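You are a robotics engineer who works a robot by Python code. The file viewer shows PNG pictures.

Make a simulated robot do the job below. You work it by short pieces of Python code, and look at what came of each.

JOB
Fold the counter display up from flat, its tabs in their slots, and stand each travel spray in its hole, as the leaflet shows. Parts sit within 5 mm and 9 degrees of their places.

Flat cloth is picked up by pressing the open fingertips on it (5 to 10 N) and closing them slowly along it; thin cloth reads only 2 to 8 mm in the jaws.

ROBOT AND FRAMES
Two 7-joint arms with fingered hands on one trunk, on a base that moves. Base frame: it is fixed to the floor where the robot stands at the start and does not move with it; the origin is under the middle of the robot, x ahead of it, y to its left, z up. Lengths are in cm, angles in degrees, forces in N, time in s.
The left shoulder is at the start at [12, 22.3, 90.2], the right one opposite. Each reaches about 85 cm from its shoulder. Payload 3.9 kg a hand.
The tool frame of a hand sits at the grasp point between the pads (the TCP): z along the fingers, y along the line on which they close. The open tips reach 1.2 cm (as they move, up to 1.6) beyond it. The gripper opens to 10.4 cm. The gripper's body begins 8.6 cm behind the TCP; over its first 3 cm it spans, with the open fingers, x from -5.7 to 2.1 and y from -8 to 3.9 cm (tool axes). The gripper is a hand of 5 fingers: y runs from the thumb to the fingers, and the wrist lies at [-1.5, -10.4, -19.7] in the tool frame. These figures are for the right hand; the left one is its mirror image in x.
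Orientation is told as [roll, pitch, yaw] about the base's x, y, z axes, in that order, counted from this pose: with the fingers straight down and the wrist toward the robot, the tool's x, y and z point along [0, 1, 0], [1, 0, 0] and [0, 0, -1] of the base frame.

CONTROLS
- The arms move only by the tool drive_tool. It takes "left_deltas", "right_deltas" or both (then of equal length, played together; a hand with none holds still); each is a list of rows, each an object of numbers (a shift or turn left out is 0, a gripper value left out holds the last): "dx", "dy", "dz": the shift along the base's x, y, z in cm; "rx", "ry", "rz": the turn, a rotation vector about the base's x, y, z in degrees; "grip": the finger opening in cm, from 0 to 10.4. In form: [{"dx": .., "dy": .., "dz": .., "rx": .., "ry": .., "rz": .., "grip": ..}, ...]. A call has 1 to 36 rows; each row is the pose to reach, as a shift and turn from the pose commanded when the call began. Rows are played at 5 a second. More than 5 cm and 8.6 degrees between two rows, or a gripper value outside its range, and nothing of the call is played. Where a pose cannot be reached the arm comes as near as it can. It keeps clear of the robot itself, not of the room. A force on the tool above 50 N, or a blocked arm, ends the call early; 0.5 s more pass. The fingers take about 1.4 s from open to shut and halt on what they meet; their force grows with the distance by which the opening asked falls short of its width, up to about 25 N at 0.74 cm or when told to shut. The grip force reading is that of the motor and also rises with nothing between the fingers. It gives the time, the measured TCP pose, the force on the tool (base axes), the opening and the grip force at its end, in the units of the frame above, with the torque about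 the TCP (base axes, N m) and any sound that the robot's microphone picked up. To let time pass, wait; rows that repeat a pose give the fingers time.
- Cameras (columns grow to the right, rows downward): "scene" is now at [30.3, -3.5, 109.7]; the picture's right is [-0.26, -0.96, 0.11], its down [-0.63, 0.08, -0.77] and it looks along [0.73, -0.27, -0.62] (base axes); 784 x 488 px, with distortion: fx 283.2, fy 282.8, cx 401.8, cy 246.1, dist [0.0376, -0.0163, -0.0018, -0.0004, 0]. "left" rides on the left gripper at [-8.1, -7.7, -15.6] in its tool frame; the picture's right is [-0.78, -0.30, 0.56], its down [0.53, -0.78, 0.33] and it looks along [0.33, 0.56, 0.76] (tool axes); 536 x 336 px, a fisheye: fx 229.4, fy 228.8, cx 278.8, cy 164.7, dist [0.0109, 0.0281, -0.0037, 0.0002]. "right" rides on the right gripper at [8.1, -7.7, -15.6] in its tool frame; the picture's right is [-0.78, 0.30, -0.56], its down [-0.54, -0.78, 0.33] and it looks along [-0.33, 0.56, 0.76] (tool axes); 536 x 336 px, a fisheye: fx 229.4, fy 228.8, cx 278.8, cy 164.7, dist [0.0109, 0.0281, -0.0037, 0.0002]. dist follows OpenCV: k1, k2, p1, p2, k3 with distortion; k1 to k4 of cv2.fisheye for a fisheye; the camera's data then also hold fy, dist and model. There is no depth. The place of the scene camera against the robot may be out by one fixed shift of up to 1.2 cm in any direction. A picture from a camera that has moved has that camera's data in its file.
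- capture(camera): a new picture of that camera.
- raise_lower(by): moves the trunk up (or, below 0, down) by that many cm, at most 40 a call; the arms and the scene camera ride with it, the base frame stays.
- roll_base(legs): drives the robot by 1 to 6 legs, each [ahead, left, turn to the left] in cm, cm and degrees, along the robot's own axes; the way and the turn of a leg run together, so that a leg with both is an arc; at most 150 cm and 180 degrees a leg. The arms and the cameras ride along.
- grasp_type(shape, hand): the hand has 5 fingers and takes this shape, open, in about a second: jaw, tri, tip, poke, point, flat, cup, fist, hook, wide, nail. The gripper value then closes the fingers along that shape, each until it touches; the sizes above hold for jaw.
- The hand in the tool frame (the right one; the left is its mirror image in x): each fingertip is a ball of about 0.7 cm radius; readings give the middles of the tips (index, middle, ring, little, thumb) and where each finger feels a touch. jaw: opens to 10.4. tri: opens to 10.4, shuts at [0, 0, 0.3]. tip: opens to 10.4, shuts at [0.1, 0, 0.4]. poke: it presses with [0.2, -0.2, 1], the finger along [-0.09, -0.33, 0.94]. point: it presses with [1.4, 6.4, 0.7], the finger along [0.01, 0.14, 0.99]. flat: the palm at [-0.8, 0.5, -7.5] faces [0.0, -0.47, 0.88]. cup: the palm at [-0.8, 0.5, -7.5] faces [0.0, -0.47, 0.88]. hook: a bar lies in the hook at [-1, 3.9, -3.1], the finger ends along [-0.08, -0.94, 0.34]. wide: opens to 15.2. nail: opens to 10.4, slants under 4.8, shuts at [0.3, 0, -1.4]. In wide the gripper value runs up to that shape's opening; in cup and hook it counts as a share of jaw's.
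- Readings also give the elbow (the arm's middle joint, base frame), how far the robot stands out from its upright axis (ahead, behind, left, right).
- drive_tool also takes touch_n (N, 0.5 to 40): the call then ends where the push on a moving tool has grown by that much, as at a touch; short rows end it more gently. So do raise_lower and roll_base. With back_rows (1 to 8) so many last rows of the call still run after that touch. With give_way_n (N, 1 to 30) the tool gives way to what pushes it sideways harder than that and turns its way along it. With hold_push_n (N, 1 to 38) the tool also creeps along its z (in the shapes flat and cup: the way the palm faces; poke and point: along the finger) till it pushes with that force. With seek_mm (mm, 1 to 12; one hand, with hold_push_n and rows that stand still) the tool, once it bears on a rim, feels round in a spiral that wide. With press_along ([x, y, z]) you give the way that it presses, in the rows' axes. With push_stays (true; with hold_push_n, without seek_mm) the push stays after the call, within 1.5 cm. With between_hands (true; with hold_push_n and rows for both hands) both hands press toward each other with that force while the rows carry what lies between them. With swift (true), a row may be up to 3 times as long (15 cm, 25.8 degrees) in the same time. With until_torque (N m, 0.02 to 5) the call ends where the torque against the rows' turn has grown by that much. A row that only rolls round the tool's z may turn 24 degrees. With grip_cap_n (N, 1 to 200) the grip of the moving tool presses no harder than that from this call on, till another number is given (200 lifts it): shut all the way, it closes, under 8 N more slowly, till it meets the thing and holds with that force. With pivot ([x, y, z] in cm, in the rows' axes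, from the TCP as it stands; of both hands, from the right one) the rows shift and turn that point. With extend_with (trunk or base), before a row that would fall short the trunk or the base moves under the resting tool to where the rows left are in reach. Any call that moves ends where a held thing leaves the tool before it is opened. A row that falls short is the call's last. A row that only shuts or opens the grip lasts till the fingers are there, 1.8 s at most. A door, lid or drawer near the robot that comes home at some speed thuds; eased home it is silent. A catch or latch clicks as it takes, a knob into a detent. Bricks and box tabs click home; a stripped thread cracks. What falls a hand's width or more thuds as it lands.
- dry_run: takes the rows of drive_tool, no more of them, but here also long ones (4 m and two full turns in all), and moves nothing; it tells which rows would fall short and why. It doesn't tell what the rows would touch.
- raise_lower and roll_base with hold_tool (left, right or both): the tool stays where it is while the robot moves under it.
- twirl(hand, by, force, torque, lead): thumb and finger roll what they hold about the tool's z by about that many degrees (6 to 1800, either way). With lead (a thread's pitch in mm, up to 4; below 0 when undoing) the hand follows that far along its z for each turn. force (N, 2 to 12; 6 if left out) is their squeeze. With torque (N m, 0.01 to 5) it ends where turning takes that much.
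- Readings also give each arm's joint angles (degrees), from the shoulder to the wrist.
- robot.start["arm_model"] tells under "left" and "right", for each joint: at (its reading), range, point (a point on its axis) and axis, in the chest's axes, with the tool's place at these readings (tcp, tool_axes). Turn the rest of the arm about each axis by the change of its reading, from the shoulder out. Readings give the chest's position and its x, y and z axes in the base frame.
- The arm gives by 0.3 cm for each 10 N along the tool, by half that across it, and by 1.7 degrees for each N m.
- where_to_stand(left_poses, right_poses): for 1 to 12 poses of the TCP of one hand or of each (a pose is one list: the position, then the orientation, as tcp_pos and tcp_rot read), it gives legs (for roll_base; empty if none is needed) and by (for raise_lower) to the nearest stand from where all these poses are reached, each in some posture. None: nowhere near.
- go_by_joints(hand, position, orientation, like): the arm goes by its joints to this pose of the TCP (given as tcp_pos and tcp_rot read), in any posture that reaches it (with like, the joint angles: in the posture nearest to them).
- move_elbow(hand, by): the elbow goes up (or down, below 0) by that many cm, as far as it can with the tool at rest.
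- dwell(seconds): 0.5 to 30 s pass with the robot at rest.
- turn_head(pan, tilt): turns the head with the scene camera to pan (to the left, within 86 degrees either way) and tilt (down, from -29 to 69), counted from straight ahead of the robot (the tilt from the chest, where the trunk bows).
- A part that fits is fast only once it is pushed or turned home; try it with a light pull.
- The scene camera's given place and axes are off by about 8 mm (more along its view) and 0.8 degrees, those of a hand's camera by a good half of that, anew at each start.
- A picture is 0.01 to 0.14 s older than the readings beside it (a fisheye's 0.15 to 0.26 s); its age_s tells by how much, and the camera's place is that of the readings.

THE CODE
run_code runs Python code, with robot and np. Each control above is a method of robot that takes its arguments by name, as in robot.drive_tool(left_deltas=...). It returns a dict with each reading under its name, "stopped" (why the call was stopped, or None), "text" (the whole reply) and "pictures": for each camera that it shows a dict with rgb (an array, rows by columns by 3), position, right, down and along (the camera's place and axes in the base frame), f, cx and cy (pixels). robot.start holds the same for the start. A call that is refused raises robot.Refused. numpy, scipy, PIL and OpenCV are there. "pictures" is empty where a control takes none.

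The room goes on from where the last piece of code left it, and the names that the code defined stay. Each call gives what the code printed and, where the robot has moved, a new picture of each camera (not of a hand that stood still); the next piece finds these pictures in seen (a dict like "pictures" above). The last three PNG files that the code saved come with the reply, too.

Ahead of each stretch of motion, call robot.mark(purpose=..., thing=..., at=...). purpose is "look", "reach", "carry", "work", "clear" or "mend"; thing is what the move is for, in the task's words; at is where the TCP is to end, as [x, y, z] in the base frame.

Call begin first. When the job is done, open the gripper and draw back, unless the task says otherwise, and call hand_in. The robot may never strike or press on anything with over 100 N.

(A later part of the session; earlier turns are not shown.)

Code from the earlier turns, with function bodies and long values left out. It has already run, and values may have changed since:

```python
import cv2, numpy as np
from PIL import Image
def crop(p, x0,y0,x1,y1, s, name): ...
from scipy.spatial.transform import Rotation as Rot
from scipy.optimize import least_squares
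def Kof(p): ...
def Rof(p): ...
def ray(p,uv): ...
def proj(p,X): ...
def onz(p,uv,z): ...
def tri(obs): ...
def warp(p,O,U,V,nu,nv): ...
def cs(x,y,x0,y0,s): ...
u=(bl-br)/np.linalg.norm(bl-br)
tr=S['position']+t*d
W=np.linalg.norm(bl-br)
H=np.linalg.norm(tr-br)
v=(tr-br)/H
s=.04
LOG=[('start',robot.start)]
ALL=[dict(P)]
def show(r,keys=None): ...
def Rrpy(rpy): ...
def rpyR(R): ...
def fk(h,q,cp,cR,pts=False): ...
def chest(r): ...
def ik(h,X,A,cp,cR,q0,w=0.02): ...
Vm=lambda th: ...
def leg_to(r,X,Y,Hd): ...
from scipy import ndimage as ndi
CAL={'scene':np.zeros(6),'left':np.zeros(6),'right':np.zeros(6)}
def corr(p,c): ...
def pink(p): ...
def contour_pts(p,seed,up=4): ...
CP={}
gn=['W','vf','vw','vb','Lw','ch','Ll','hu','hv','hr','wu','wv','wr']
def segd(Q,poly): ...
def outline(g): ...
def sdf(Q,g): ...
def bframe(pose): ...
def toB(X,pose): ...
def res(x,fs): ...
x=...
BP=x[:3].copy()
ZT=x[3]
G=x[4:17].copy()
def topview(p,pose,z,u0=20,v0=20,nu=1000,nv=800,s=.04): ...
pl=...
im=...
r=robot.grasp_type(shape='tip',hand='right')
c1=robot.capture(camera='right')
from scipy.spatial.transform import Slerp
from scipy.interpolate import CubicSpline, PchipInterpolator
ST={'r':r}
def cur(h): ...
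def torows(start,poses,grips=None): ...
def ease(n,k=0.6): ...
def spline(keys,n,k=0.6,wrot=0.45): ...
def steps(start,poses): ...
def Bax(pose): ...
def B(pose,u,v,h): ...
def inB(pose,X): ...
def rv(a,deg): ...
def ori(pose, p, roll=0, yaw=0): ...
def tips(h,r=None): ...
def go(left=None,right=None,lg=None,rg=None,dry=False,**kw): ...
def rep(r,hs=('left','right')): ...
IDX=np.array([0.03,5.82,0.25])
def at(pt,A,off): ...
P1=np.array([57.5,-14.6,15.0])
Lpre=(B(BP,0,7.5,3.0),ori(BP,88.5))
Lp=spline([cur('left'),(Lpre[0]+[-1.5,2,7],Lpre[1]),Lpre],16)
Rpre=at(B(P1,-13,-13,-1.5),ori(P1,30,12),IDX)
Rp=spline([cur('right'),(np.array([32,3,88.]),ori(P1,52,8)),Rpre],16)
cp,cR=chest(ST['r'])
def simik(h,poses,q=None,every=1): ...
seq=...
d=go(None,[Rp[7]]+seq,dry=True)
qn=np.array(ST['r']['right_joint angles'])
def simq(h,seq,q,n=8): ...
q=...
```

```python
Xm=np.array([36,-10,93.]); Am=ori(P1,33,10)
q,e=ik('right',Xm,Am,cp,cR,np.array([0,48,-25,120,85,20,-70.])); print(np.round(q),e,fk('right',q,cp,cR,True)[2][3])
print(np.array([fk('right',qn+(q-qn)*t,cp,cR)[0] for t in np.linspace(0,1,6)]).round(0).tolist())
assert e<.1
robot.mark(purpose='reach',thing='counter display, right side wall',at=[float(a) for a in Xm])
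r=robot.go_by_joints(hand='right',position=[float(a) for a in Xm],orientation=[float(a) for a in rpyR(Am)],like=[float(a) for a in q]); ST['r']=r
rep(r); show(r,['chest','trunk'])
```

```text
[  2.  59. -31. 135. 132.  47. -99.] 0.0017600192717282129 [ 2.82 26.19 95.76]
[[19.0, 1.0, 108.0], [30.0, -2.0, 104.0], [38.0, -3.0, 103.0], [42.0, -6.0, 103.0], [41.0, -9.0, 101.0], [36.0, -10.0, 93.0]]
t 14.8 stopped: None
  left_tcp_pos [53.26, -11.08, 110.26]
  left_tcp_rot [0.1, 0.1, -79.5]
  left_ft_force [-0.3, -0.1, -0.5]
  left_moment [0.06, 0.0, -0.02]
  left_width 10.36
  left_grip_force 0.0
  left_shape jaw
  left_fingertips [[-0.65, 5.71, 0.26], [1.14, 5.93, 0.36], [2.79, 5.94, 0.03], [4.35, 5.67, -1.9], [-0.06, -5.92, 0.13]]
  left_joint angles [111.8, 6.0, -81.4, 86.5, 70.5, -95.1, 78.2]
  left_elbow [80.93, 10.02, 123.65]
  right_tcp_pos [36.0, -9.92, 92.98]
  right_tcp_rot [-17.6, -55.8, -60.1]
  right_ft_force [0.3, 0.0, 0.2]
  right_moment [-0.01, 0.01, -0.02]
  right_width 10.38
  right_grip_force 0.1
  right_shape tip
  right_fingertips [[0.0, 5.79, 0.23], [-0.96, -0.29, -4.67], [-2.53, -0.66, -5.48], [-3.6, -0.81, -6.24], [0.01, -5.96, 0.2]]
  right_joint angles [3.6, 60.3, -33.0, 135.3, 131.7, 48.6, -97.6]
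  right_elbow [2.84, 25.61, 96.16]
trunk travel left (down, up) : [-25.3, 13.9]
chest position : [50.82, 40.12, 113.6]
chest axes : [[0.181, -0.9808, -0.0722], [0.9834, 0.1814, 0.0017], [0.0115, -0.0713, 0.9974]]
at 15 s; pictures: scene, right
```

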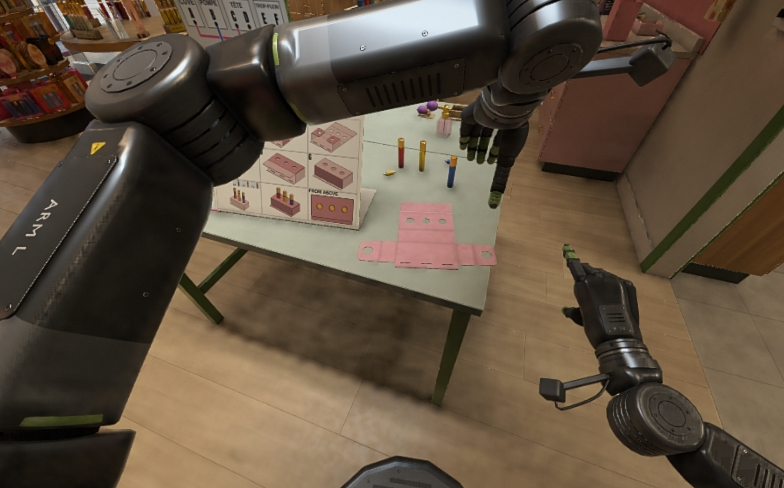

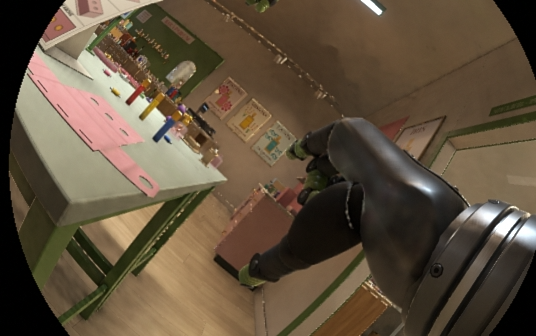

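```python
ALL.append(dict(seen))
crop(seen['right'],15,45,215,235,6,'a.png')
crop(seen['scene'],520,225,720,425,5,'b.png')
Lp=spline([cur('left'),(Lpre[0]+[-1.5,2,7],Lpre[1]),Lpre],16)
Rp=spline([cur('right'),Rpre],16)
d=go(Lp,Rp,dry=True)
d=go(None,[Rp[7]]+seq,dry=True)
```

```text
every row is in reach
left fingertips at the last pose, as now bent (base frame): [[67.0, -34.8, 85.3], [68.6, -34.5, 85.2], [70.3, -34.2, 85.6], [71.7, -33.4, 87.5], [64.5, -23.4, 85.1]]
right fingertips at the last pose, as now bent (base frame): [[41.5, -5.5, 80.9], [38.3, 1.2, 78.3], [36.5, 1.7, 78.7], [35.4, 2.1, 79.2], [37.9, -0.3, 70.9]]
every row is in reach
right fingertips at the last pose, as now bent (base frame): [[54.0, -12.0, 90.8], [49.8, -6.2, 87.5], [48.1, -5.7, 88.1], [47.1, -5.3, 88.7], [48.4, -9.3, 80.7]]
at 15 s; pictures: scene, a.png, b.png
```

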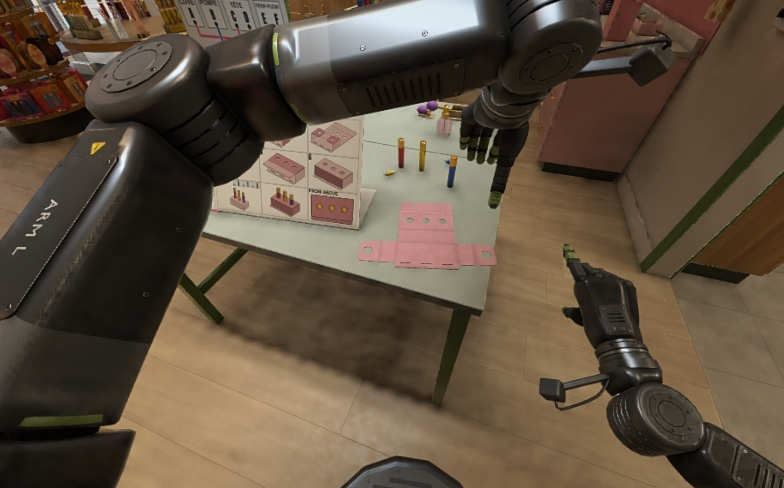

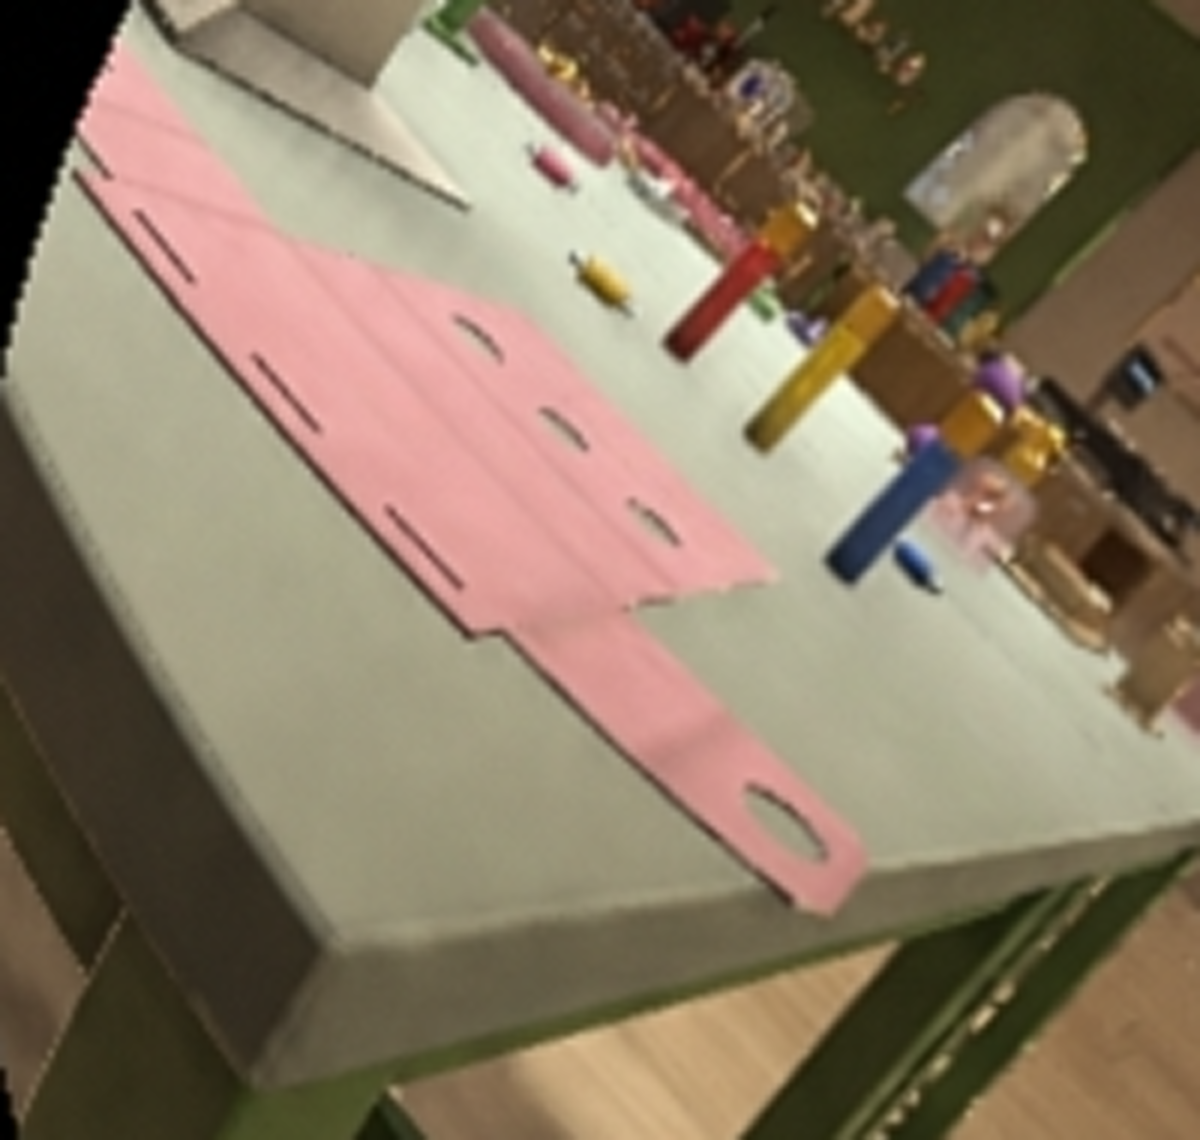

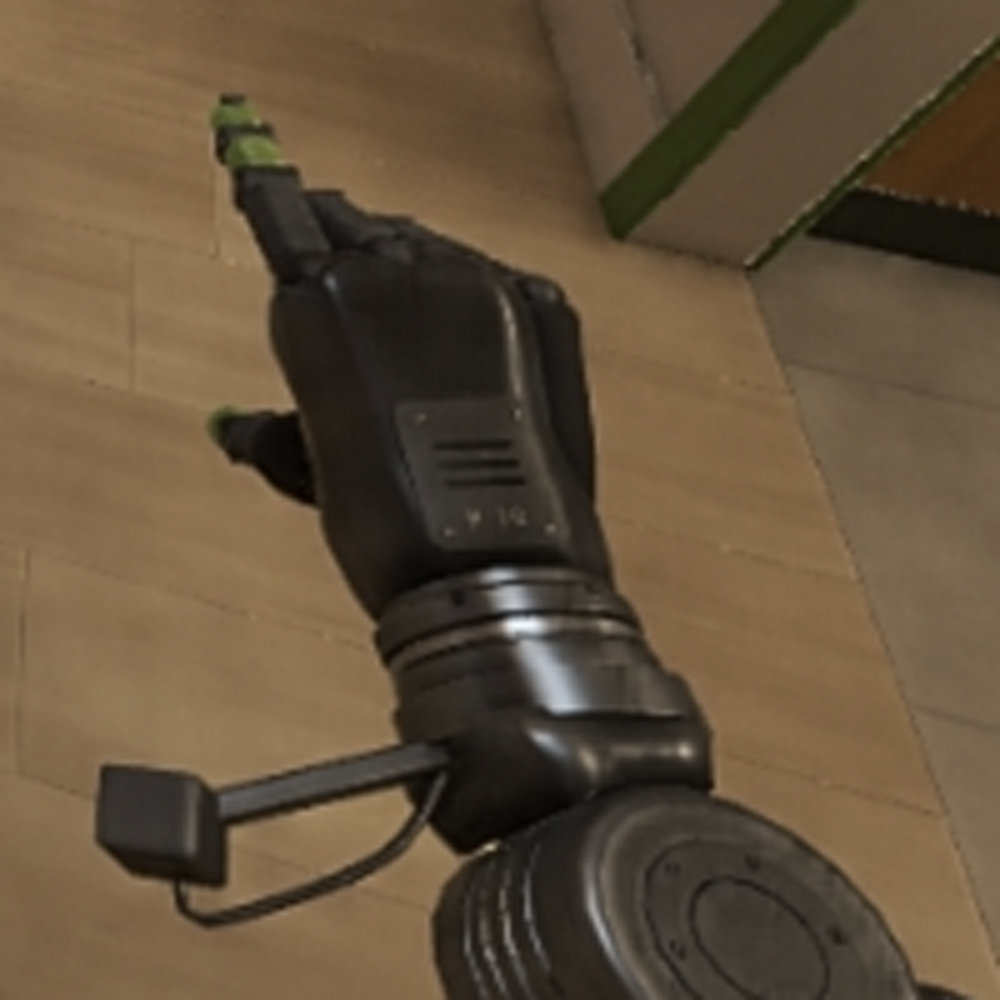

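```python
Lpre=(B(BP,0,7.5,2.3),ori(BP,88.5))
Lp=spline([cur('left'),(Lpre[0]+[-1.5,2,7],Lpre[1]),Lpre],16)
robot.mark(purpose='reach',thing='counter display',at=[float(a) for a in B(BP,0,7.5,0.9)])
r=go(Lp,Rp); rep(r)
PRE_L=r
ALL.append(dict(r['pictures']))
X,A=cur('left')
r=go([(X+[0,0,-0.3*(i+1)],A) for i in range(7)],touch_n=3); rep(r,['left'])
print(inB(BP,tips('left')))
```

```text
t 19.3 stopped: None
>> left joints allow a turn about the tool's z of: [50.0, -30.0]
>> right joints allow a turn about the tool's z of: [120.0, -80.0]
  left_tcp_pos [65.98, -28.98, 84.77]
  left_tcp_rot [-0.1, -1.7, -75.0]
  left_ft_force [0.2, 0.6, 0.0]
  left_moment [-0.02, -0.01, 0.02]
  left_width 10.36
  left_grip_force 0.1
  left_shape jaw
  left_fingertips [[-0.65, 5.71, 0.26], [1.14, 5.93, 0.36], [2.79, 5.94, 0.03], [4.35, 5.67, -1.9], [-0.06, -5.92, 0.13]]
  left_joint angles [85.9, 2.7, -93.9, 45.2, 54.3, -57.6, 59.7]
  left_elbow [79.25, 8.37, 108.79]
  right_tcp_pos [39.8, -2.6, 76.23]
  right_tcp_rot [-23.2, -57.6, -55.1]
  right_ft_force [-0.3, 0.0, 0.7]
  right_moment [0.03, 0.0, 0.0]
  right_width 10.38
  right_grip_force 0.0
  right_shape tip
  right_fingertips [[0.0, 5.79, 0.23], [-0.96, -0.29, -4.67], [-2.53, -0.66, -5.48], [-3.6, -0.81, -6.24], [0.01, -5.96, 0.2]]
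  right_joint angles [-8.0, 42.6, -46.6, 111.5, 83.9, 51.7, -72.4]
  right_elbow [8.52, 31.99, 88.73]
t 21.4 stopped: stopped in row 7 (left hand): the force on the tool changed by as much as was asked; the commanded pose now lies on the row's line, as far along as the tool got
>> left joints allow a turn about the tool's z of: [50.0, -30.0]
>> stopped in row 7 (left hand): the force on the tool changed by as much as was asked; the commanded pose now lies on the row's line, as far along as the tool got
  left_tcp_pos [66.04, -29.16, 83.11]
  left_tcp_rot [-0.1, -1.5, -75.0]
  left_ft_force [-0.1, -0.7, 1.2]
  left_moment [0.04, 0.0, 0.02]
  left_width 10.38
  left_grip_force 0.1
  left_shape jaw
  left_fingertips [[-0.65, 5.71, 0.26], [1.14, 5.93, 0.36], [2.79, 5.94, 0.03], [4.35, 5.67, -1.9], [-0.01, -6.03, 0.19]]
  left_touch [None, None, None, None, [-0.04, -6.01, 0.72]]
  left_joint angles [84.3, 1.8, -93.8, 42.9, 53.5, -56.0, 59.2]
  left_elbow [78.67, 8.68, 107.83]
[[-0.56 13.14  0.62]
 [ 1.23 13.36  0.52]
 [ 2.88 13.36  0.85]
 [ 4.44 13.04  2.77]
 [ 0.07  1.4   0.38]]
at 21 s; pictures: scene, right, left
```

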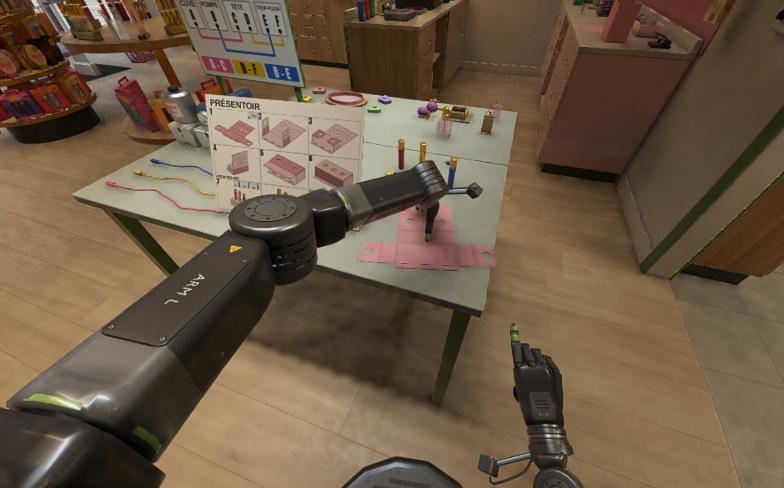

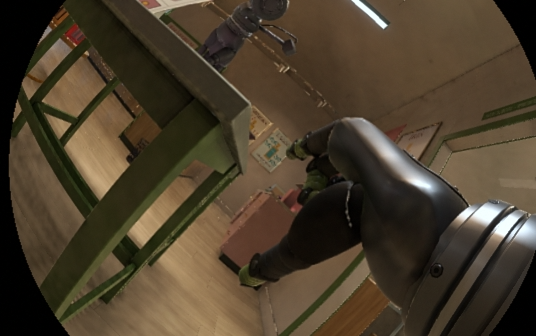

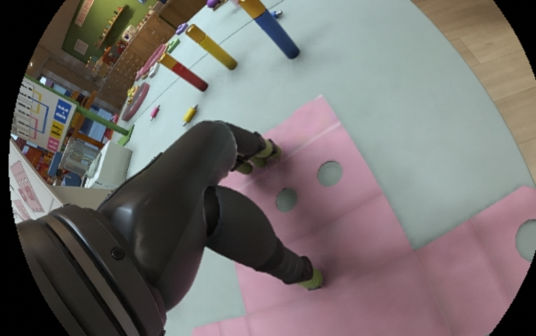

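```python
ALL.append(dict(seen)); print(len(ALL))
views=[(0,'scene'),(0,'left'),(0,'right'),(1,'scene'),(2,'scene'),(2,'left'),(2,'right'),(3,'right'),(4,'left'),(5,'left'),(5,'scene')]
def good_pts(p,pose,z,seeduv=(-4,-3),tol=0.5):
    o,U,V=bframe(pose); q=p
    cpts,vin=contour_pts(p,proj(p,np.r_[o+U*seeduv[0]+V*seeduv[1],z])[0])
    gray=np.asarray(p['rgb']).astype(float).mean(2); mn=ndi.minimum_filter(gray,7)
    ii=np.clip(np.round(cpts[:,1]).astype(int),0,gray.shape[0]-1); jj=np.clip(np.round(cpts[:,0]).astype(int),0,gray.shape[1]-1)
    ok=(np.abs(sdf(toB(onz(p,cpts,z),pose),G))<tol)&(mn[ii,jj]>55)
    return cpts[ok]
for i,c in views:
    CP[i,c]=good_pts(corr(ALL[i][c],CAL[c]),BP,ZT,tol=0.8 if i==3 else .5); print(i,c,len(CP[i,c]))
def res2(x,fs): return np.r_[res(x,fs),(x[3]-82.2)/0.04]
x=np.r_[x[:35],np.zeros(len(views))]
for fs in (1.5,0.5):
    sol=least_squares(res2,x,args=(fs,),max_nfev=20); x=sol.x
print(x[:4]); print(dict(zip(gn,np.round(x[4:17],2).tolist()))); print(x[17:35].reshape(3,6)); print(x[35:])
for j,c in enumerate(['scene','left','right']): CAL[c]=x[17+6*j:23+6*j].copy()
BP=x[:3].copy(); ZT=x[3]; G=x[4:17].copy()
Image.fromarray(warp(corr(seen['scene'],CAL['scene']),tr+u*(W+1)+v,-u*s,-v*s,int((W+2)/s),int((H+2)/s))).save('a.png')
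im=topview(corr(ALL[4]['left'],CAL['left']),BP,ZT,20,20,1333,1050,.03).copy()
pl=np.array([((20-a)/.03,(20-b)/.03) for a,b in outline(G)]); cv2.polylines(im,[np.round(pl).astype(np.int32)],True,(0,0,255),1)
Image.fromarray(im).save('b.png')
```

```text
6
0 scene 829
0 left 707
0 right 613
1 scene 547
2 scene 634
2 left 507
2 right 502
3 right 523
Traceback (most recent call last):
  File "code17", line 12, in <module>
    CP[i,c]=good_pts(corr(ALL[i][c],CAL[c]),BP,ZT,tol=0.8 if i==3 else .5); print(i,c,len(CP[i,c]))
                          ~~~~~~^^^
KeyError: 'left'
at 21 s; pictures: none, as the robot has not moved
```

```python
print(ALL[4].keys())
views=[v_ for v_ in views if v_[1] in ALL[v_[0]]]
for i,c in views:
    CP[i,c]=good_pts(corr(ALL[i][c],CAL[c]),BP,ZT,tol=0.8 if i==3 else .5); print(i,c,len(CP[i,c]))
def res2(x,fs): return np.r_[res(x,fs),(x[3]-82.2)/0.04]
x=np.r_[x[:35],np.zeros(len(views))]
for fs in (1.5,0.5):
    sol=least_squares(res2,x,args=(fs,),max_nfev=20); x=sol.x
print(x[:4]); print(dict(zip(gn,np.round(x[4:17],2).tolist()))); print(x[17:35].reshape(3,6)); print(x[35:])
for j,c in enumerate(['scene','left','right']): CAL[c]=x[17+6*j:23+6*j].copy()
BP=x[:3].copy(); ZT=x[3]; G=x[4:17].copy()
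Image.fromarray(warp(corr(seen['scene'],CAL['scene']),tr+u*(W+1)+v,-u*s,-v*s,int((W+2)/s),int((H+2)/s))).save('a.png')
im=topview(corr(ALL[5]['left'],CAL['left']),BP,ZT,20,20,1333,1050,.03).copy()
pl=np.array([((20-a)/.03,(20-b)/.03) for a,b in outline(G)]); cv2.polylines(im,[np.round(pl).astype(np.int32)],True,(0,0,255),1)
Image.fromarray(im).save('b.png')
print(inB(BP,tips('left')))
```

```text
dict_keys([])
0 scene 829
0 left 707
0 right 613
1 scene 547
2 scene 634
2 left 507
2 right 502
3 right 523
5 left 873
5 scene 508
[ 64.17 -22.04  15.26  82.19]
{'W': 7.43, 'vf': -8.55, 'vw': -6.98, 'vb': 0.0, 'Lw': 16.88, 'ch': 1.16, 'Ll': 16.53, 'hu': 4.48, 'hv': 8.42, 'hr': 1.09, 'wu': 14.67, 'wv': -3.5, 'wr': 1.28}
[[ 0.23 -0.05 -1.62 -0.27  0.52 -0.3 ]
 [-0.19 -0.07  0.28 -0.41 -0.51 -0.6 ]
 [ 0.49  0.31  0.67  0.07 -0.26 -0.01]]
[-0.02 -0.11 -0.01  0.1  -0.01 -0.13  0.03  0.46 -0.23 -0.09]
[[-0.74 13.07  0.81]
 [ 1.04 13.3   0.71]
 [ 2.69 13.31  1.04]
 [ 4.26 13.    2.96]
 [-0.05  1.33  0.57]]
at 21 s; pictures: a.png, b.png
```

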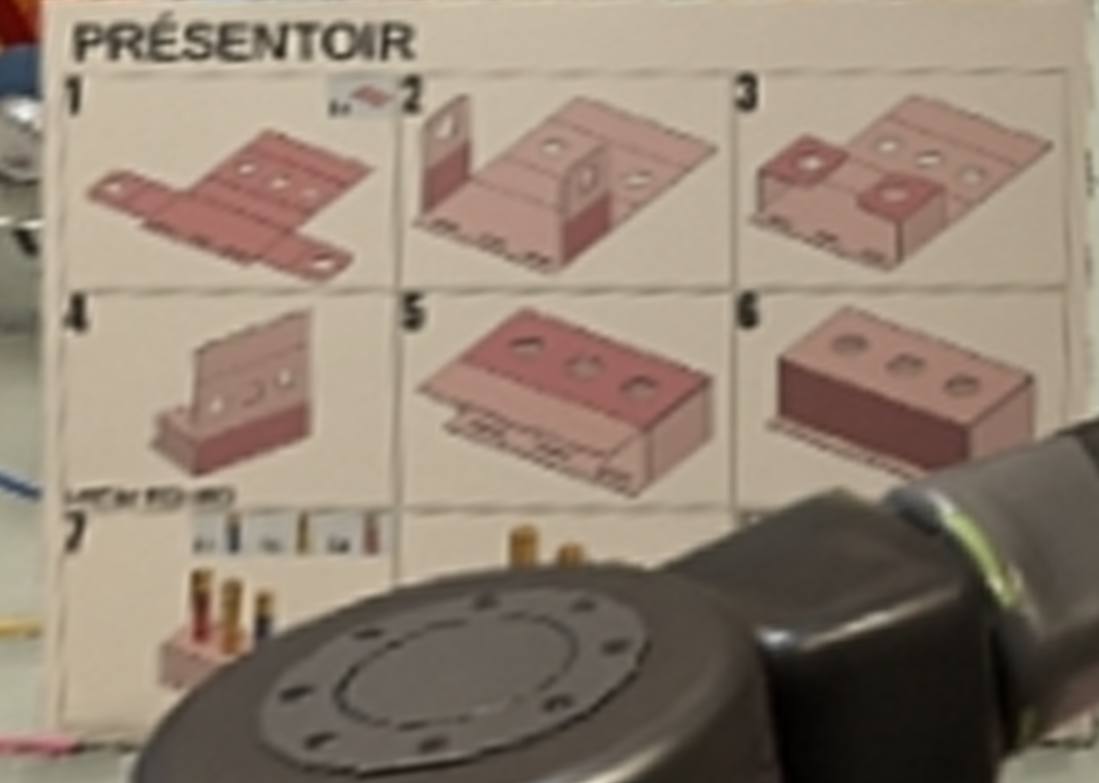

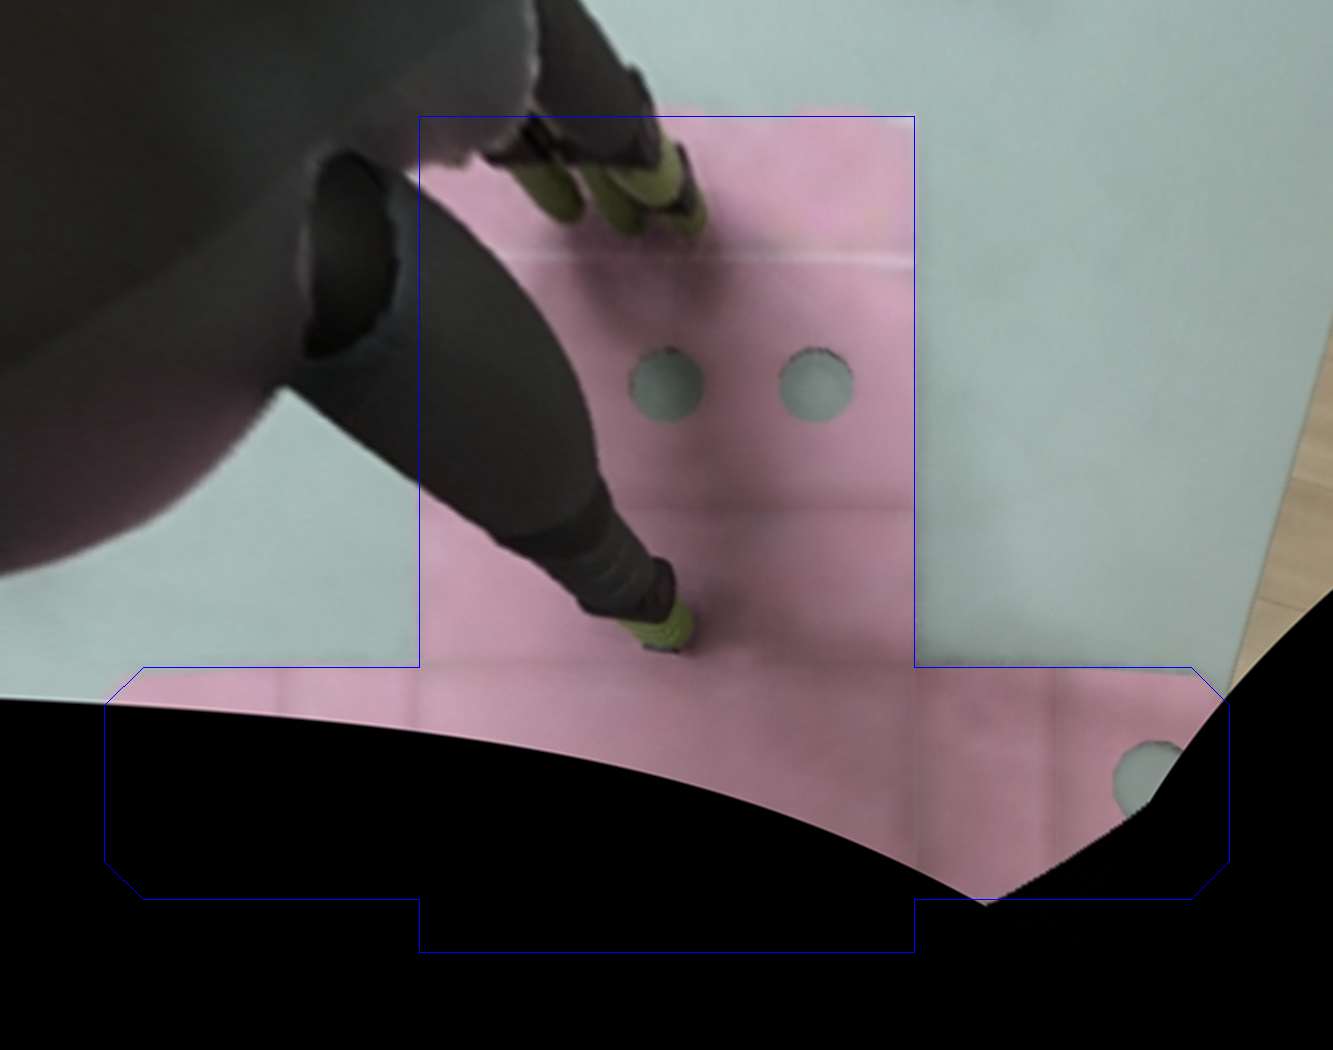

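```python
P1=np.array([57.5,-14.2,BP[2]])
X,A=cur('left'); dlt=np.r_[P1[:2]-BP[:2],0]
Lp=[(X,A)]*3+[(X+dlt*t,A) for t in ease(12,1.0)]
robot.mark(purpose='work',thing='counter display: slide its wings over the table edge',at=[float(a) for a in X+dlt])
r=go(Lp,hold_push_n=7,push_stays=True); rep(r,['left'])
```

```text
t 24.9 stopped: None
>> left joints allow a turn about the tool's z of: [100.0, -60.0]
  left_tcp_pos [59.47, -21.39, 83.16]
  left_tcp_rot [-0.1, -1.3, -75.0]
  left_ft_force [2.6, -1.5, 7.4]
  left_still pressing with 7
  left_moment [0.34, 0.06, -0.03]
  left_width 9.42
  left_grip_force 0.1
  left_shape jaw
  left_fingertips [[-0.65, 5.71, 0.26], [1.06, 6.0, 0.45], [2.79, 5.94, 0.03], [4.35, 5.67, -1.9], [-0.17, -5.44, 0.19]]
  left_touch [None, [0.78, 6.37, 1.21], None, None, [0.03, -5.9, 0.91]]
  left_joint angles [83.9, 6.0, -94.7, 68.9, 44.7, -69.6, 78.4]
  left_elbow [80.96, 8.95, 107.79]
at 25 s; pictures: scene, left
```

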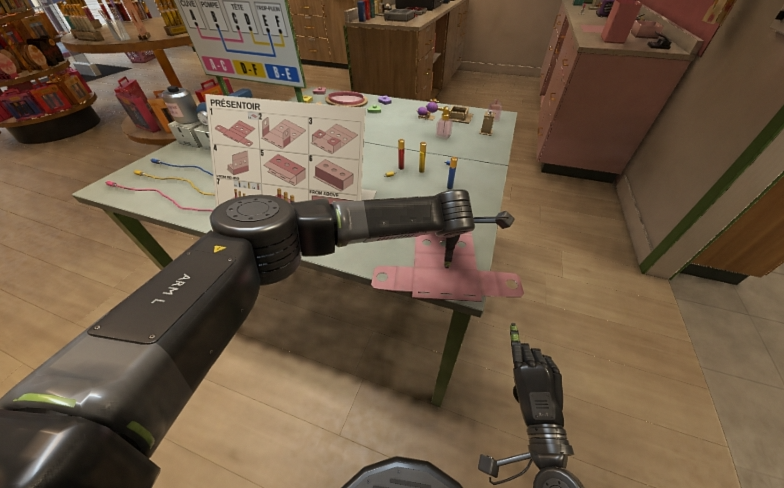

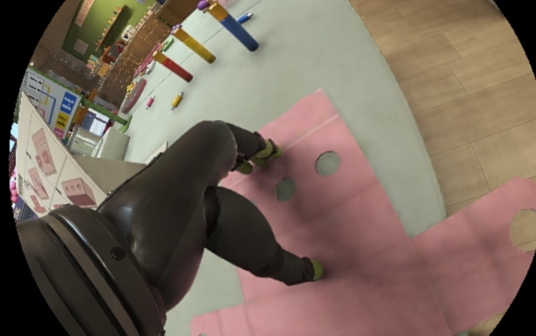

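```python
ALL.append(dict(seen))
def fitflat(pics,pose0,cams):
    pose=np.array(pose0,float)
    for tol,fs in((1.2,2),(.4,.5)):
        D=[]
        for c in cams:
            p=corr(pics[c],CAL[c]); X=onz(p,good_pts(p,pose,ZT,tol=tol),ZT); D.append((X,p['f']/np.linalg.norm(X-p['position'],axis=1)))
        s_=least_squares(lambda q:np.concatenate([sdf(toB(X,q),G)*w for X,w in D]),pose,loss='cauchy',f_scale=fs); pose=s_.x
    return pose
for cams in(['scene'],['left'],['scene','left']): pf=fitflat(seen,P1,cams); print(cams,pf)
P1=pf
ims=[]
for c in('scene','left'):
    im=topview(corr(seen[c],CAL[c]),P1,ZT,20,20,800,700,.05).copy()
    pl=np.array([((20-a)/.05,(20-b)/.05) for a,b in outline(G)]); cv2.polylines(im,[np.round(pl).astype(np.int32)],True,(0,0,255),1)
    TB=np.array([[85,-7.45,0],[47.78,-6.75,0],[47.2,-36.5,0]]); e=toB(TB,P1); cv2.polylines(im,[np.round((20-e)/.05).astype(np.int32)],False,(255,0,0),1)
    ims.append(im)
Image.fromarray(np.hstack(ims)).save('a.png'); print(e)
print(inB(P1,tips('left')),inB(P1,tips('right')))
```

```text
['scene'] [ 57.71 -15.4   14.5 ]
['left'] [ 57.61 -15.17  14.43]
['scene', 'left'] [ 57.62 -15.18  14.41]
[[ 28.44  -0.67]
 [ -7.43 -10.61]
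 [-15.4   18.06]]
[[-0.35 12.2   0.84]
 [ 1.37 12.47  0.65]
 [ 3.1  12.39  1.07]
 [ 4.66 12.06  2.99]
 [ 0.02  1.04  0.65]] [[-13.06 -13.56  -1.15]
 [-14.66 -20.84  -3.68]
 [-16.18 -21.71  -3.27]
 [-17.18 -22.43  -2.79]
 [-15.24 -19.47 -11.07]]
at 25 s; pictures: a.png
```

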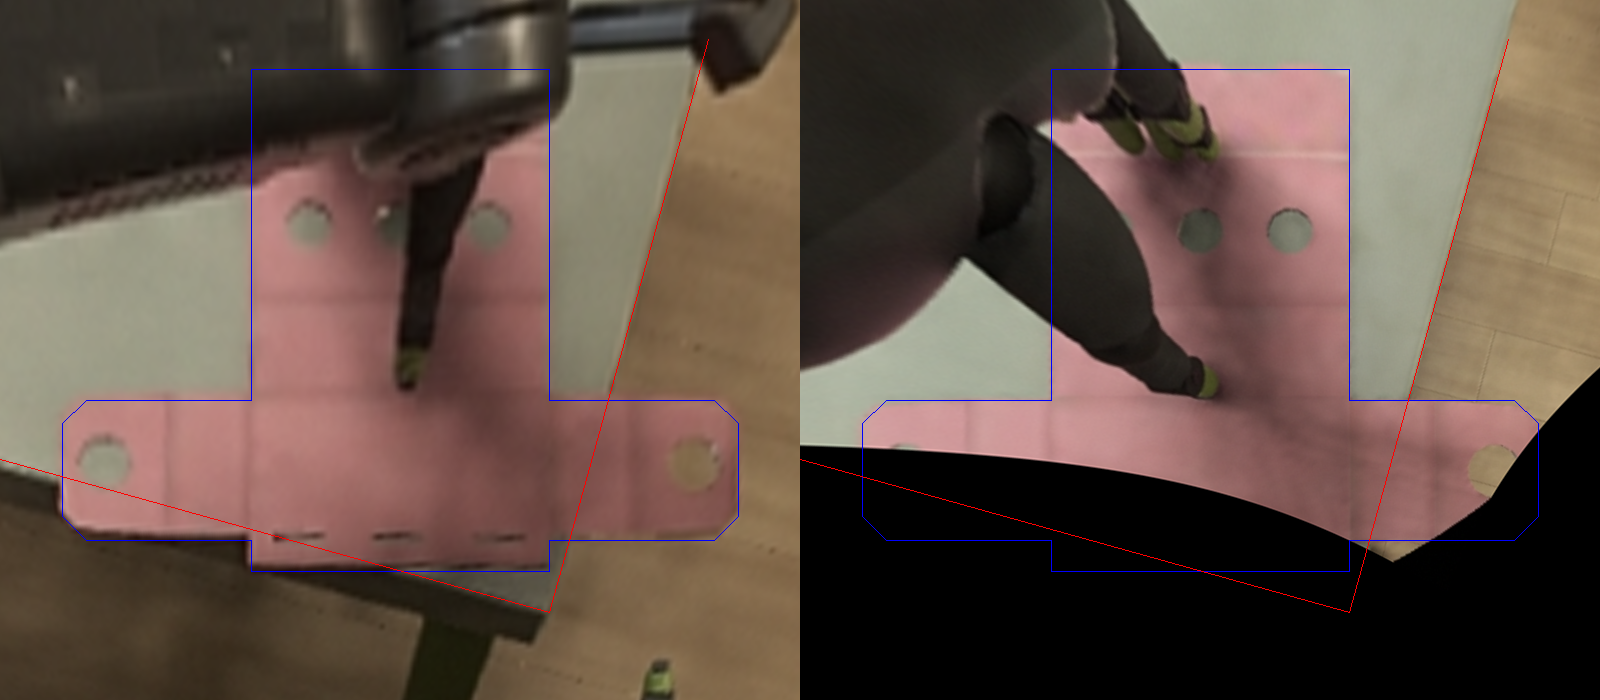

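```python
IDX=np.array([0.0,5.8,0.24]); WC=7.5; HW=4.1
def wallpt(side,al,rr,off=0.9):
    a=np.radians(al); return side*(WC+rr*np.cos(a)+off*np.sin(a)), rr*np.sin(a)-off*np.cos(a)
def wallpose(pose,side,al,rr,vv,p,roll,yaw=0):
    u_,h_=wallpt(side,al,rr); return at(B(pose,u_,vv,h_),ori(pose,p,roll,yaw),IDX)
k0=at(B(P1,-11.9,-7.5,-2.2),ori(P1,30,12),IDX)
Rp=spline([cur('right'),k0,at(B(P1,-11.5,-5.4,-1.9),ori(P1,30,12),IDX)],6,k=0.3)
robot.mark(purpose='work',thing='counter display: fold the right side wall up',at=[float(a) for a in wallpose(P1,-1,108,2.5,-5.6,42,18)[0]])
for al in np.linspace(0,108,13):
    t=al/108; Rp.append(wallpose(P1,-1,al,np.interp(al,[0,30,70,108],[4,3.6,2.7,2.5]),-5.4-0.2*t,30+12*t,12+6*t))
Rp+= [Rp[-1]]*3
print(steps(cur('right'),Rp))
r=go(None,Rp); rep(r); print(inB(P1,tips('right')))
```

```text
(np.float64(1.5828256983224398), np.float64(1.1180311506230516))
t 30.0 stopped: None
>> right joints allow a turn about the tool's z of: [70.0, -50.0]
  left_tcp_pos [59.31, -21.3, 83.16]
  left_tcp_rot [-0.1, -1.5, -75.0]
  left_ft_force [0.4, -2.1, 7.3]
  left_mean force [0.44, -1.5, 6.89]
  left_still pressing with 7
  left_moment [0.18, 0.03, -0.02]
  left_width 9.4
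  left_grip_force 0.1
  left_shape jaw
  left_fingertips [[-0.65, 5.71, 0.26], [1.06, 6.0, 0.45], [2.79, 5.94, 0.03], [4.35, 5.67, -1.9], [-0.15, -5.54, 0.23]]
  left_touch [None, [0.96, 6.36, 1.2], None, None, [-0.12, -5.95, 0.89]]
  left_joint angles [83.9, 6.1, -94.8, 69.2, 44.4, -69.7, 78.9]
  left_elbow [80.96, 8.95, 107.79]
  right_tcp_pos [46.62, -8.09, 80.81]
  right_tcp_rot [-25.7, -45.1, -56.5]
  right_ft_force [-0.6, -0.2, -0.9]
  right_mean force [-0.67, 0.23, -0.3]
  right_moment [0.03, -0.03, -0.05]
  right_width 9.6
  right_grip_force 0.0
  right_shape tip
  right_fingertips [[-0.03, 4.92, 0.42], [-0.96, -0.29, -4.67], [-2.53, -0.66, -5.48], [-3.6, -0.81, -6.24], [0.02, -5.88, 0.17]]
  right_touch [[0.91, 4.94, -1.09], None, None, None, None]
  right_joint angles [5.5, 30.7, -45.8, 119.3, 123.8, 51.0, -120.6]
  right_elbow [14.91, 27.47, 84.54]
[[ -7.87  -6.01   1.84]
 [ -8.93 -13.27   1.68]
 [-10.35 -14.12   2.41]
 [-11.25 -14.78   3.11]
 [-10.26 -13.4   -5.66]]
at 30 s; pictures: scene, right
```

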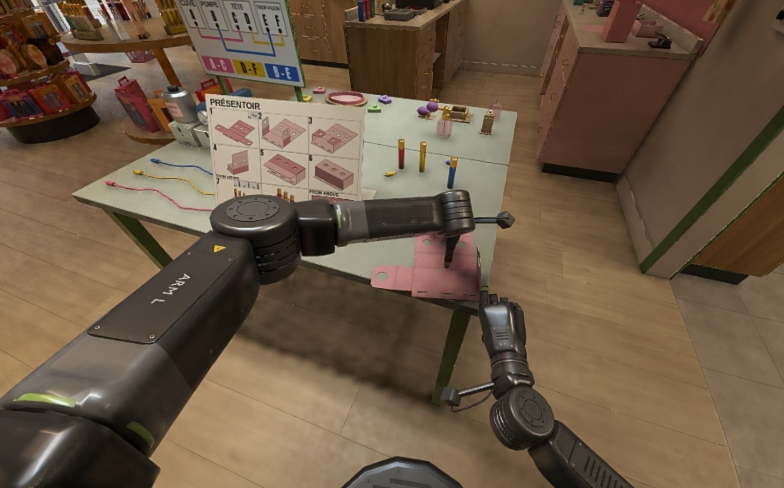

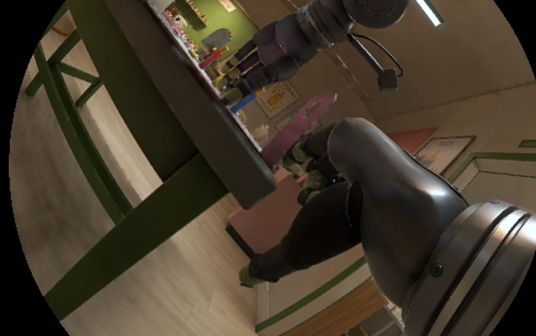

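```python
def grab(*cams):
    return {c:robot.capture(camera=c)['pictures'][c] for c in cams}
def circ(cu,cv,r,n=24): t=np.linspace(0,2*np.pi,n+1); return np.c_[cu+r*np.cos(t),cv+r*np.sin(t)]
VB,VT,VF=0.1,4.88,12.25
def model(a):
    # a: wl,fl,wr,fr,back,top,front ; polylines in (u,v,h)
    out={}
    f=lambda P:np.c_[np.array(P,float),np.zeros(len(P))]
    out['base']=f([(7.43,VB),(7.43,-8.5),(-7.43,-8.5),(-7.43,VB),(7.43,VB)])
    for i,u0 in enumerate((-4.95,0,4.95)): out['slot%d'%i]=f([(u0-1.3,-7.1),(u0+1.3,-7.1)])
    for s_,w,fl,n in((1,a[0],a[1],'L'),(-1,a[2],a[3],'R')):
        w=np.radians(w); t=w+np.radians(fl)
        wp=lambda P:np.array([(s_*(WC+r*np.cos(w)),v,r*np.sin(w)) for r,v in P])
        fp=lambda P:np.array([(s_*(WC+HW*np.cos(w)+r*np.cos(t)),v,HW*np.sin(w)+r*np.sin(t)) for r,v in P])
        out['wall'+n]=wp([(0,0),(HW,0),(HW,-6.97),(0,-6.97)])
        out['flap'+n]=fp([(0,0),(4.4,-.35),(5.28,-1.2),(5.28,-5.8),(4.4,-6.65),(0,-6.97)])
        out['hole'+n]=fp(circ(14.67-WC-HW,-3.5,1.3))
    b=np.radians(a[4]); t=b+np.radians(a[5]); fr=t+np.radians(a[6])
    p0=np.array([VB,0]); p1=p0+(VT-VB)*np.array([np.cos(b),np.sin(b)]); p2=p1+(VF-VT)*np.array([np.cos(t),np.sin(t)])
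    mk=lambda p,an,P:np.array([(u,p[0]+r*np.cos(an),p[1]+r*np.sin(an)) for u,r in P])
    out['back']=mk(p0,b,[(7.43,0),(7.43,VT-VB),(-7.43,VT-VB),(-7.43,0)])
    out['top']=mk(p1,t,[(7.43,0),(7.43,VF-VT),(-7.43,VF-VT),(-7.43,0)])
    for i,u0 in enumerate((-4.48,0,4.48)): out['th%d'%i]=mk(p1,t,circ(u0,8.42-VT,1.1))
    out['front']=mk(p2,fr,[(7.43,0),(7.43,4.05),(-7.43,4.05),(-7.43,0)])
    return out
def toW(pose,P):
    o,U,V,Z=Bax(pose); return o+np.asarray(P)@np.array([U,V,Z])
def vcam(pic,c,target,half,n=700):
    # upright pinhole view about a target
    p=corr(pic,CAL[c]); d=np.array(target)-p['position']; D=np.linalg.norm(d); d/=D
    rr=np.cross(d,[0,0,1.]); 
    if abs(d[2])>.8: rr=np.array([-1.,0,0]); rr=rr-d*(rr@d)
    rr/=np.linalg.norm(rr); dn=np.cross(d,rr); s_=2*half/n
    im=warp(p,np.array(target)-rr*half-dn*half,rr*s_,dn*s_,n,n).copy()
    def pj(X):
        q=np.array(X).reshape(-1,3)-p['position']; z=q@d
        return np.c_[(q@rr)/z*D+half,(q@dn)/z*D+half]/s_
    def un(uv): 
        X=np.array(target)+rr*(uv[0]*s_-half)+dn*(uv[1]*s_-half); return proj(p,X)[0]
    return im,pj,un,p
VC={}
def overlay(pics,pose,a,tgt=(0,-3,3),half=11,cams=('scene','right','left'),name='a.png',gain=1.5,n=600,both=True):
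    top=[];bot=[]
    for c in cams:
        im,pj,un,p=vcam(pics[c],c,B(pose,*tgt),half,n); VC[c]=(un,p)
        im=(255*np.clip(im/255.,0,1)**(1/gain)).astype(np.uint8); top.append(im.copy())
        for k,Pl in model(a).items():
            cv2.polylines(im,[np.round(pj(toW(pose,Pl))*16).astype(np.int32)],False,(0,60,255),1,cv2.LINE_AA,4)
        for h in('left','right'):
            for X in pj(tips(h)[[0,4]]): 
                if np.abs(X).max()<5000: cv2.circle(im,tuple(int(z) for z in X),3,(255,255,0),-1)
        bot.append(im)
    Image.fromarray(np.vstack([np.hstack(top),np.hstack(bot)]) if both else np.hstack(bot)).save(name)
pics=grab('scene','right','left')
overlay(pics,P1,[0,0,100,0,0,0,0],tgt=(-5,-3,3),half=9)
```

```text
at 32 s; pictures: a.png
```

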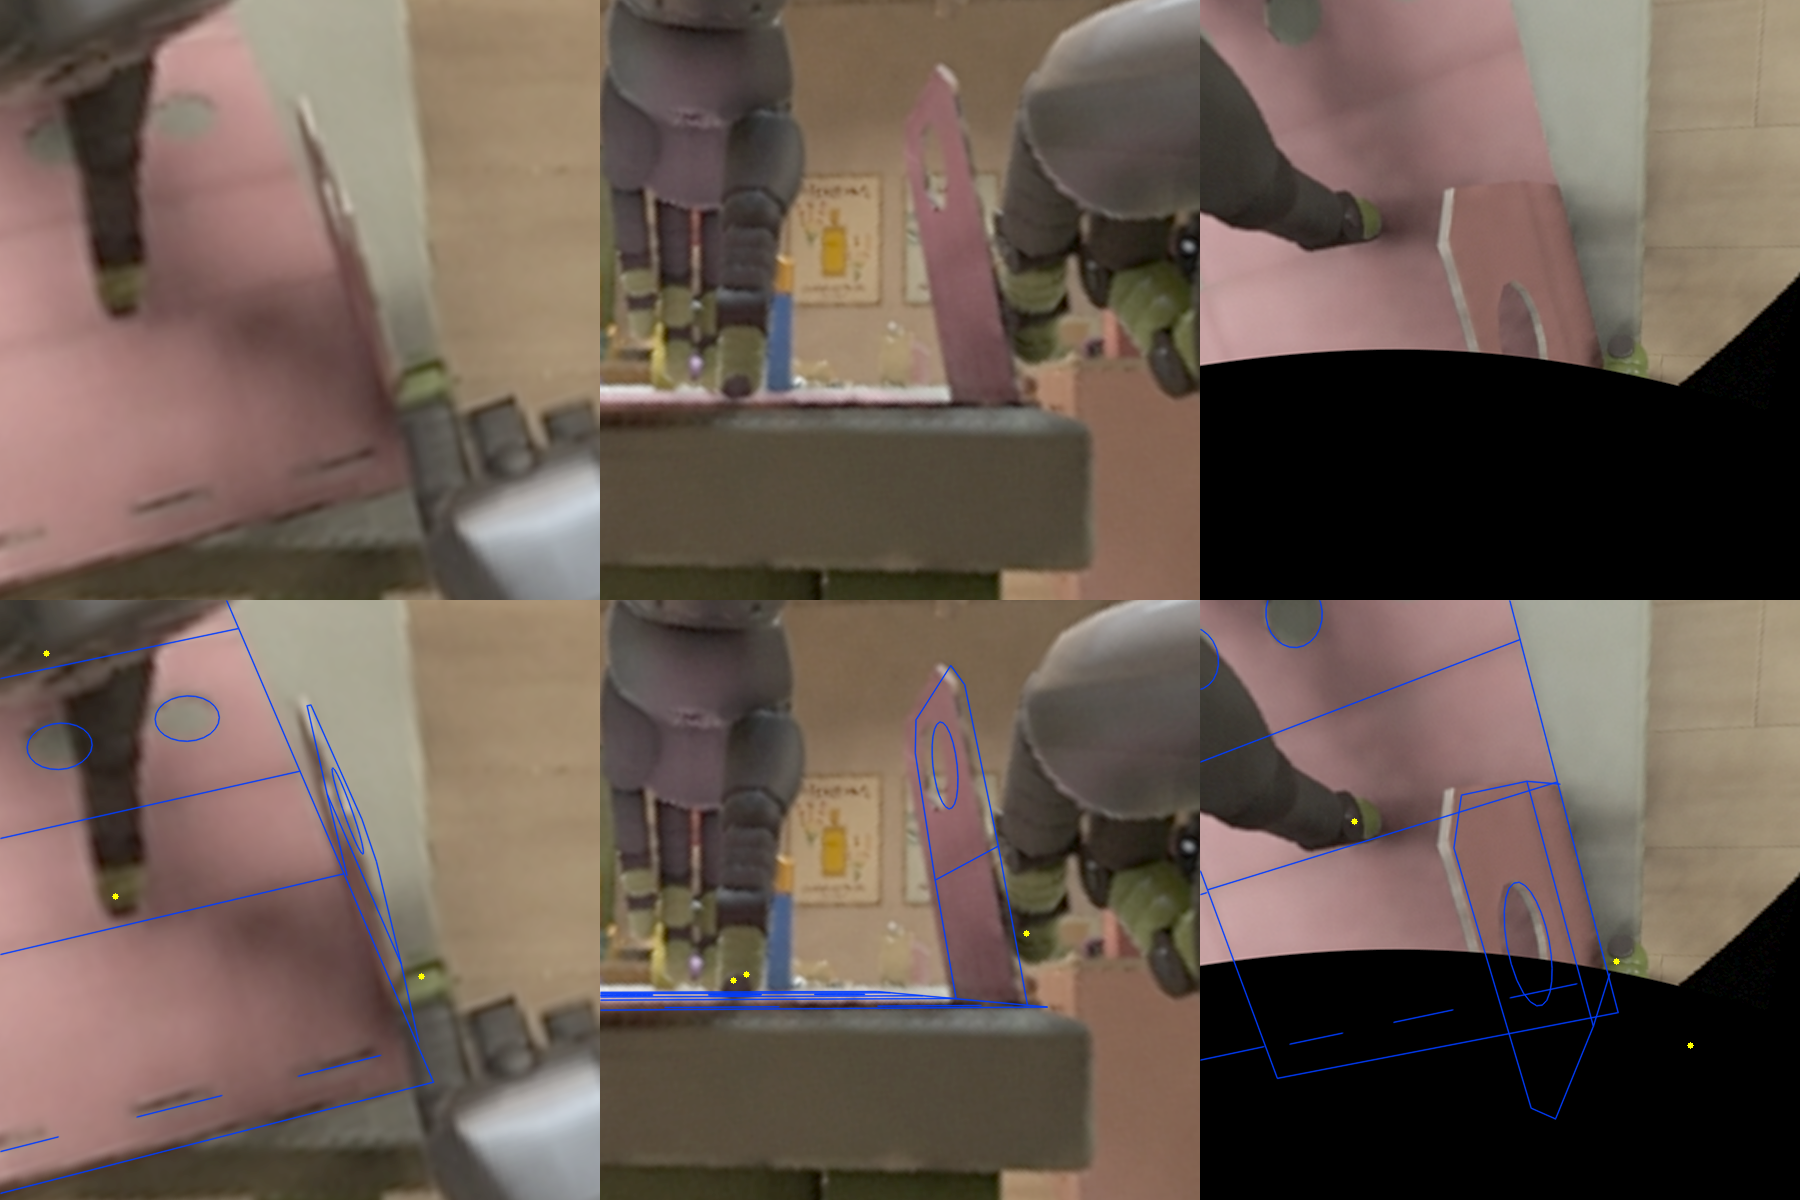

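```python
robot.mark(purpose='clear',thing='counter display, right side wall',at=[45,-7.5,81.3])
Rp=spline([cur('right'),at(B(P1,-9.4,-5.9,3.2),ori(P1,42,18),IDX)],4)
r=go(None,Rp); rep(r,['right'])
pics=grab('scene','right','left')
overlay(pics,P1,[0,0,90,0,0,0,0],tgt=(-5,-3,3),half=9)
```

```text
t 34.1 stopped: None
>> right joints allow a turn about the tool's z of: [80.0, -50.0]
  right_tcp_pos [44.8, -8.25, 81.52]
  right_tcp_rot [-26.4, -44.8, -56.6]
  right_ft_force [0.0, 0.3, -0.4]
  right_moment [0.02, -0.01, 0.01]
  right_width 9.78
  right_grip_force 0.1
  right_shape tip
  right_fingertips [[-0.05, 5.72, 0.27], [-0.96, -0.29, -4.67], [-2.53, -0.66, -5.48], [-3.6, -0.81, -6.24], [0.02, -5.88, 0.17]]
  right_joint angles [4.7, 33.7, -44.4, 121.6, 125.3, 51.3, -120.5]
  right_elbow [13.64, 27.41, 85.65]
at 34 s; pictures: scene, right, a.png
```

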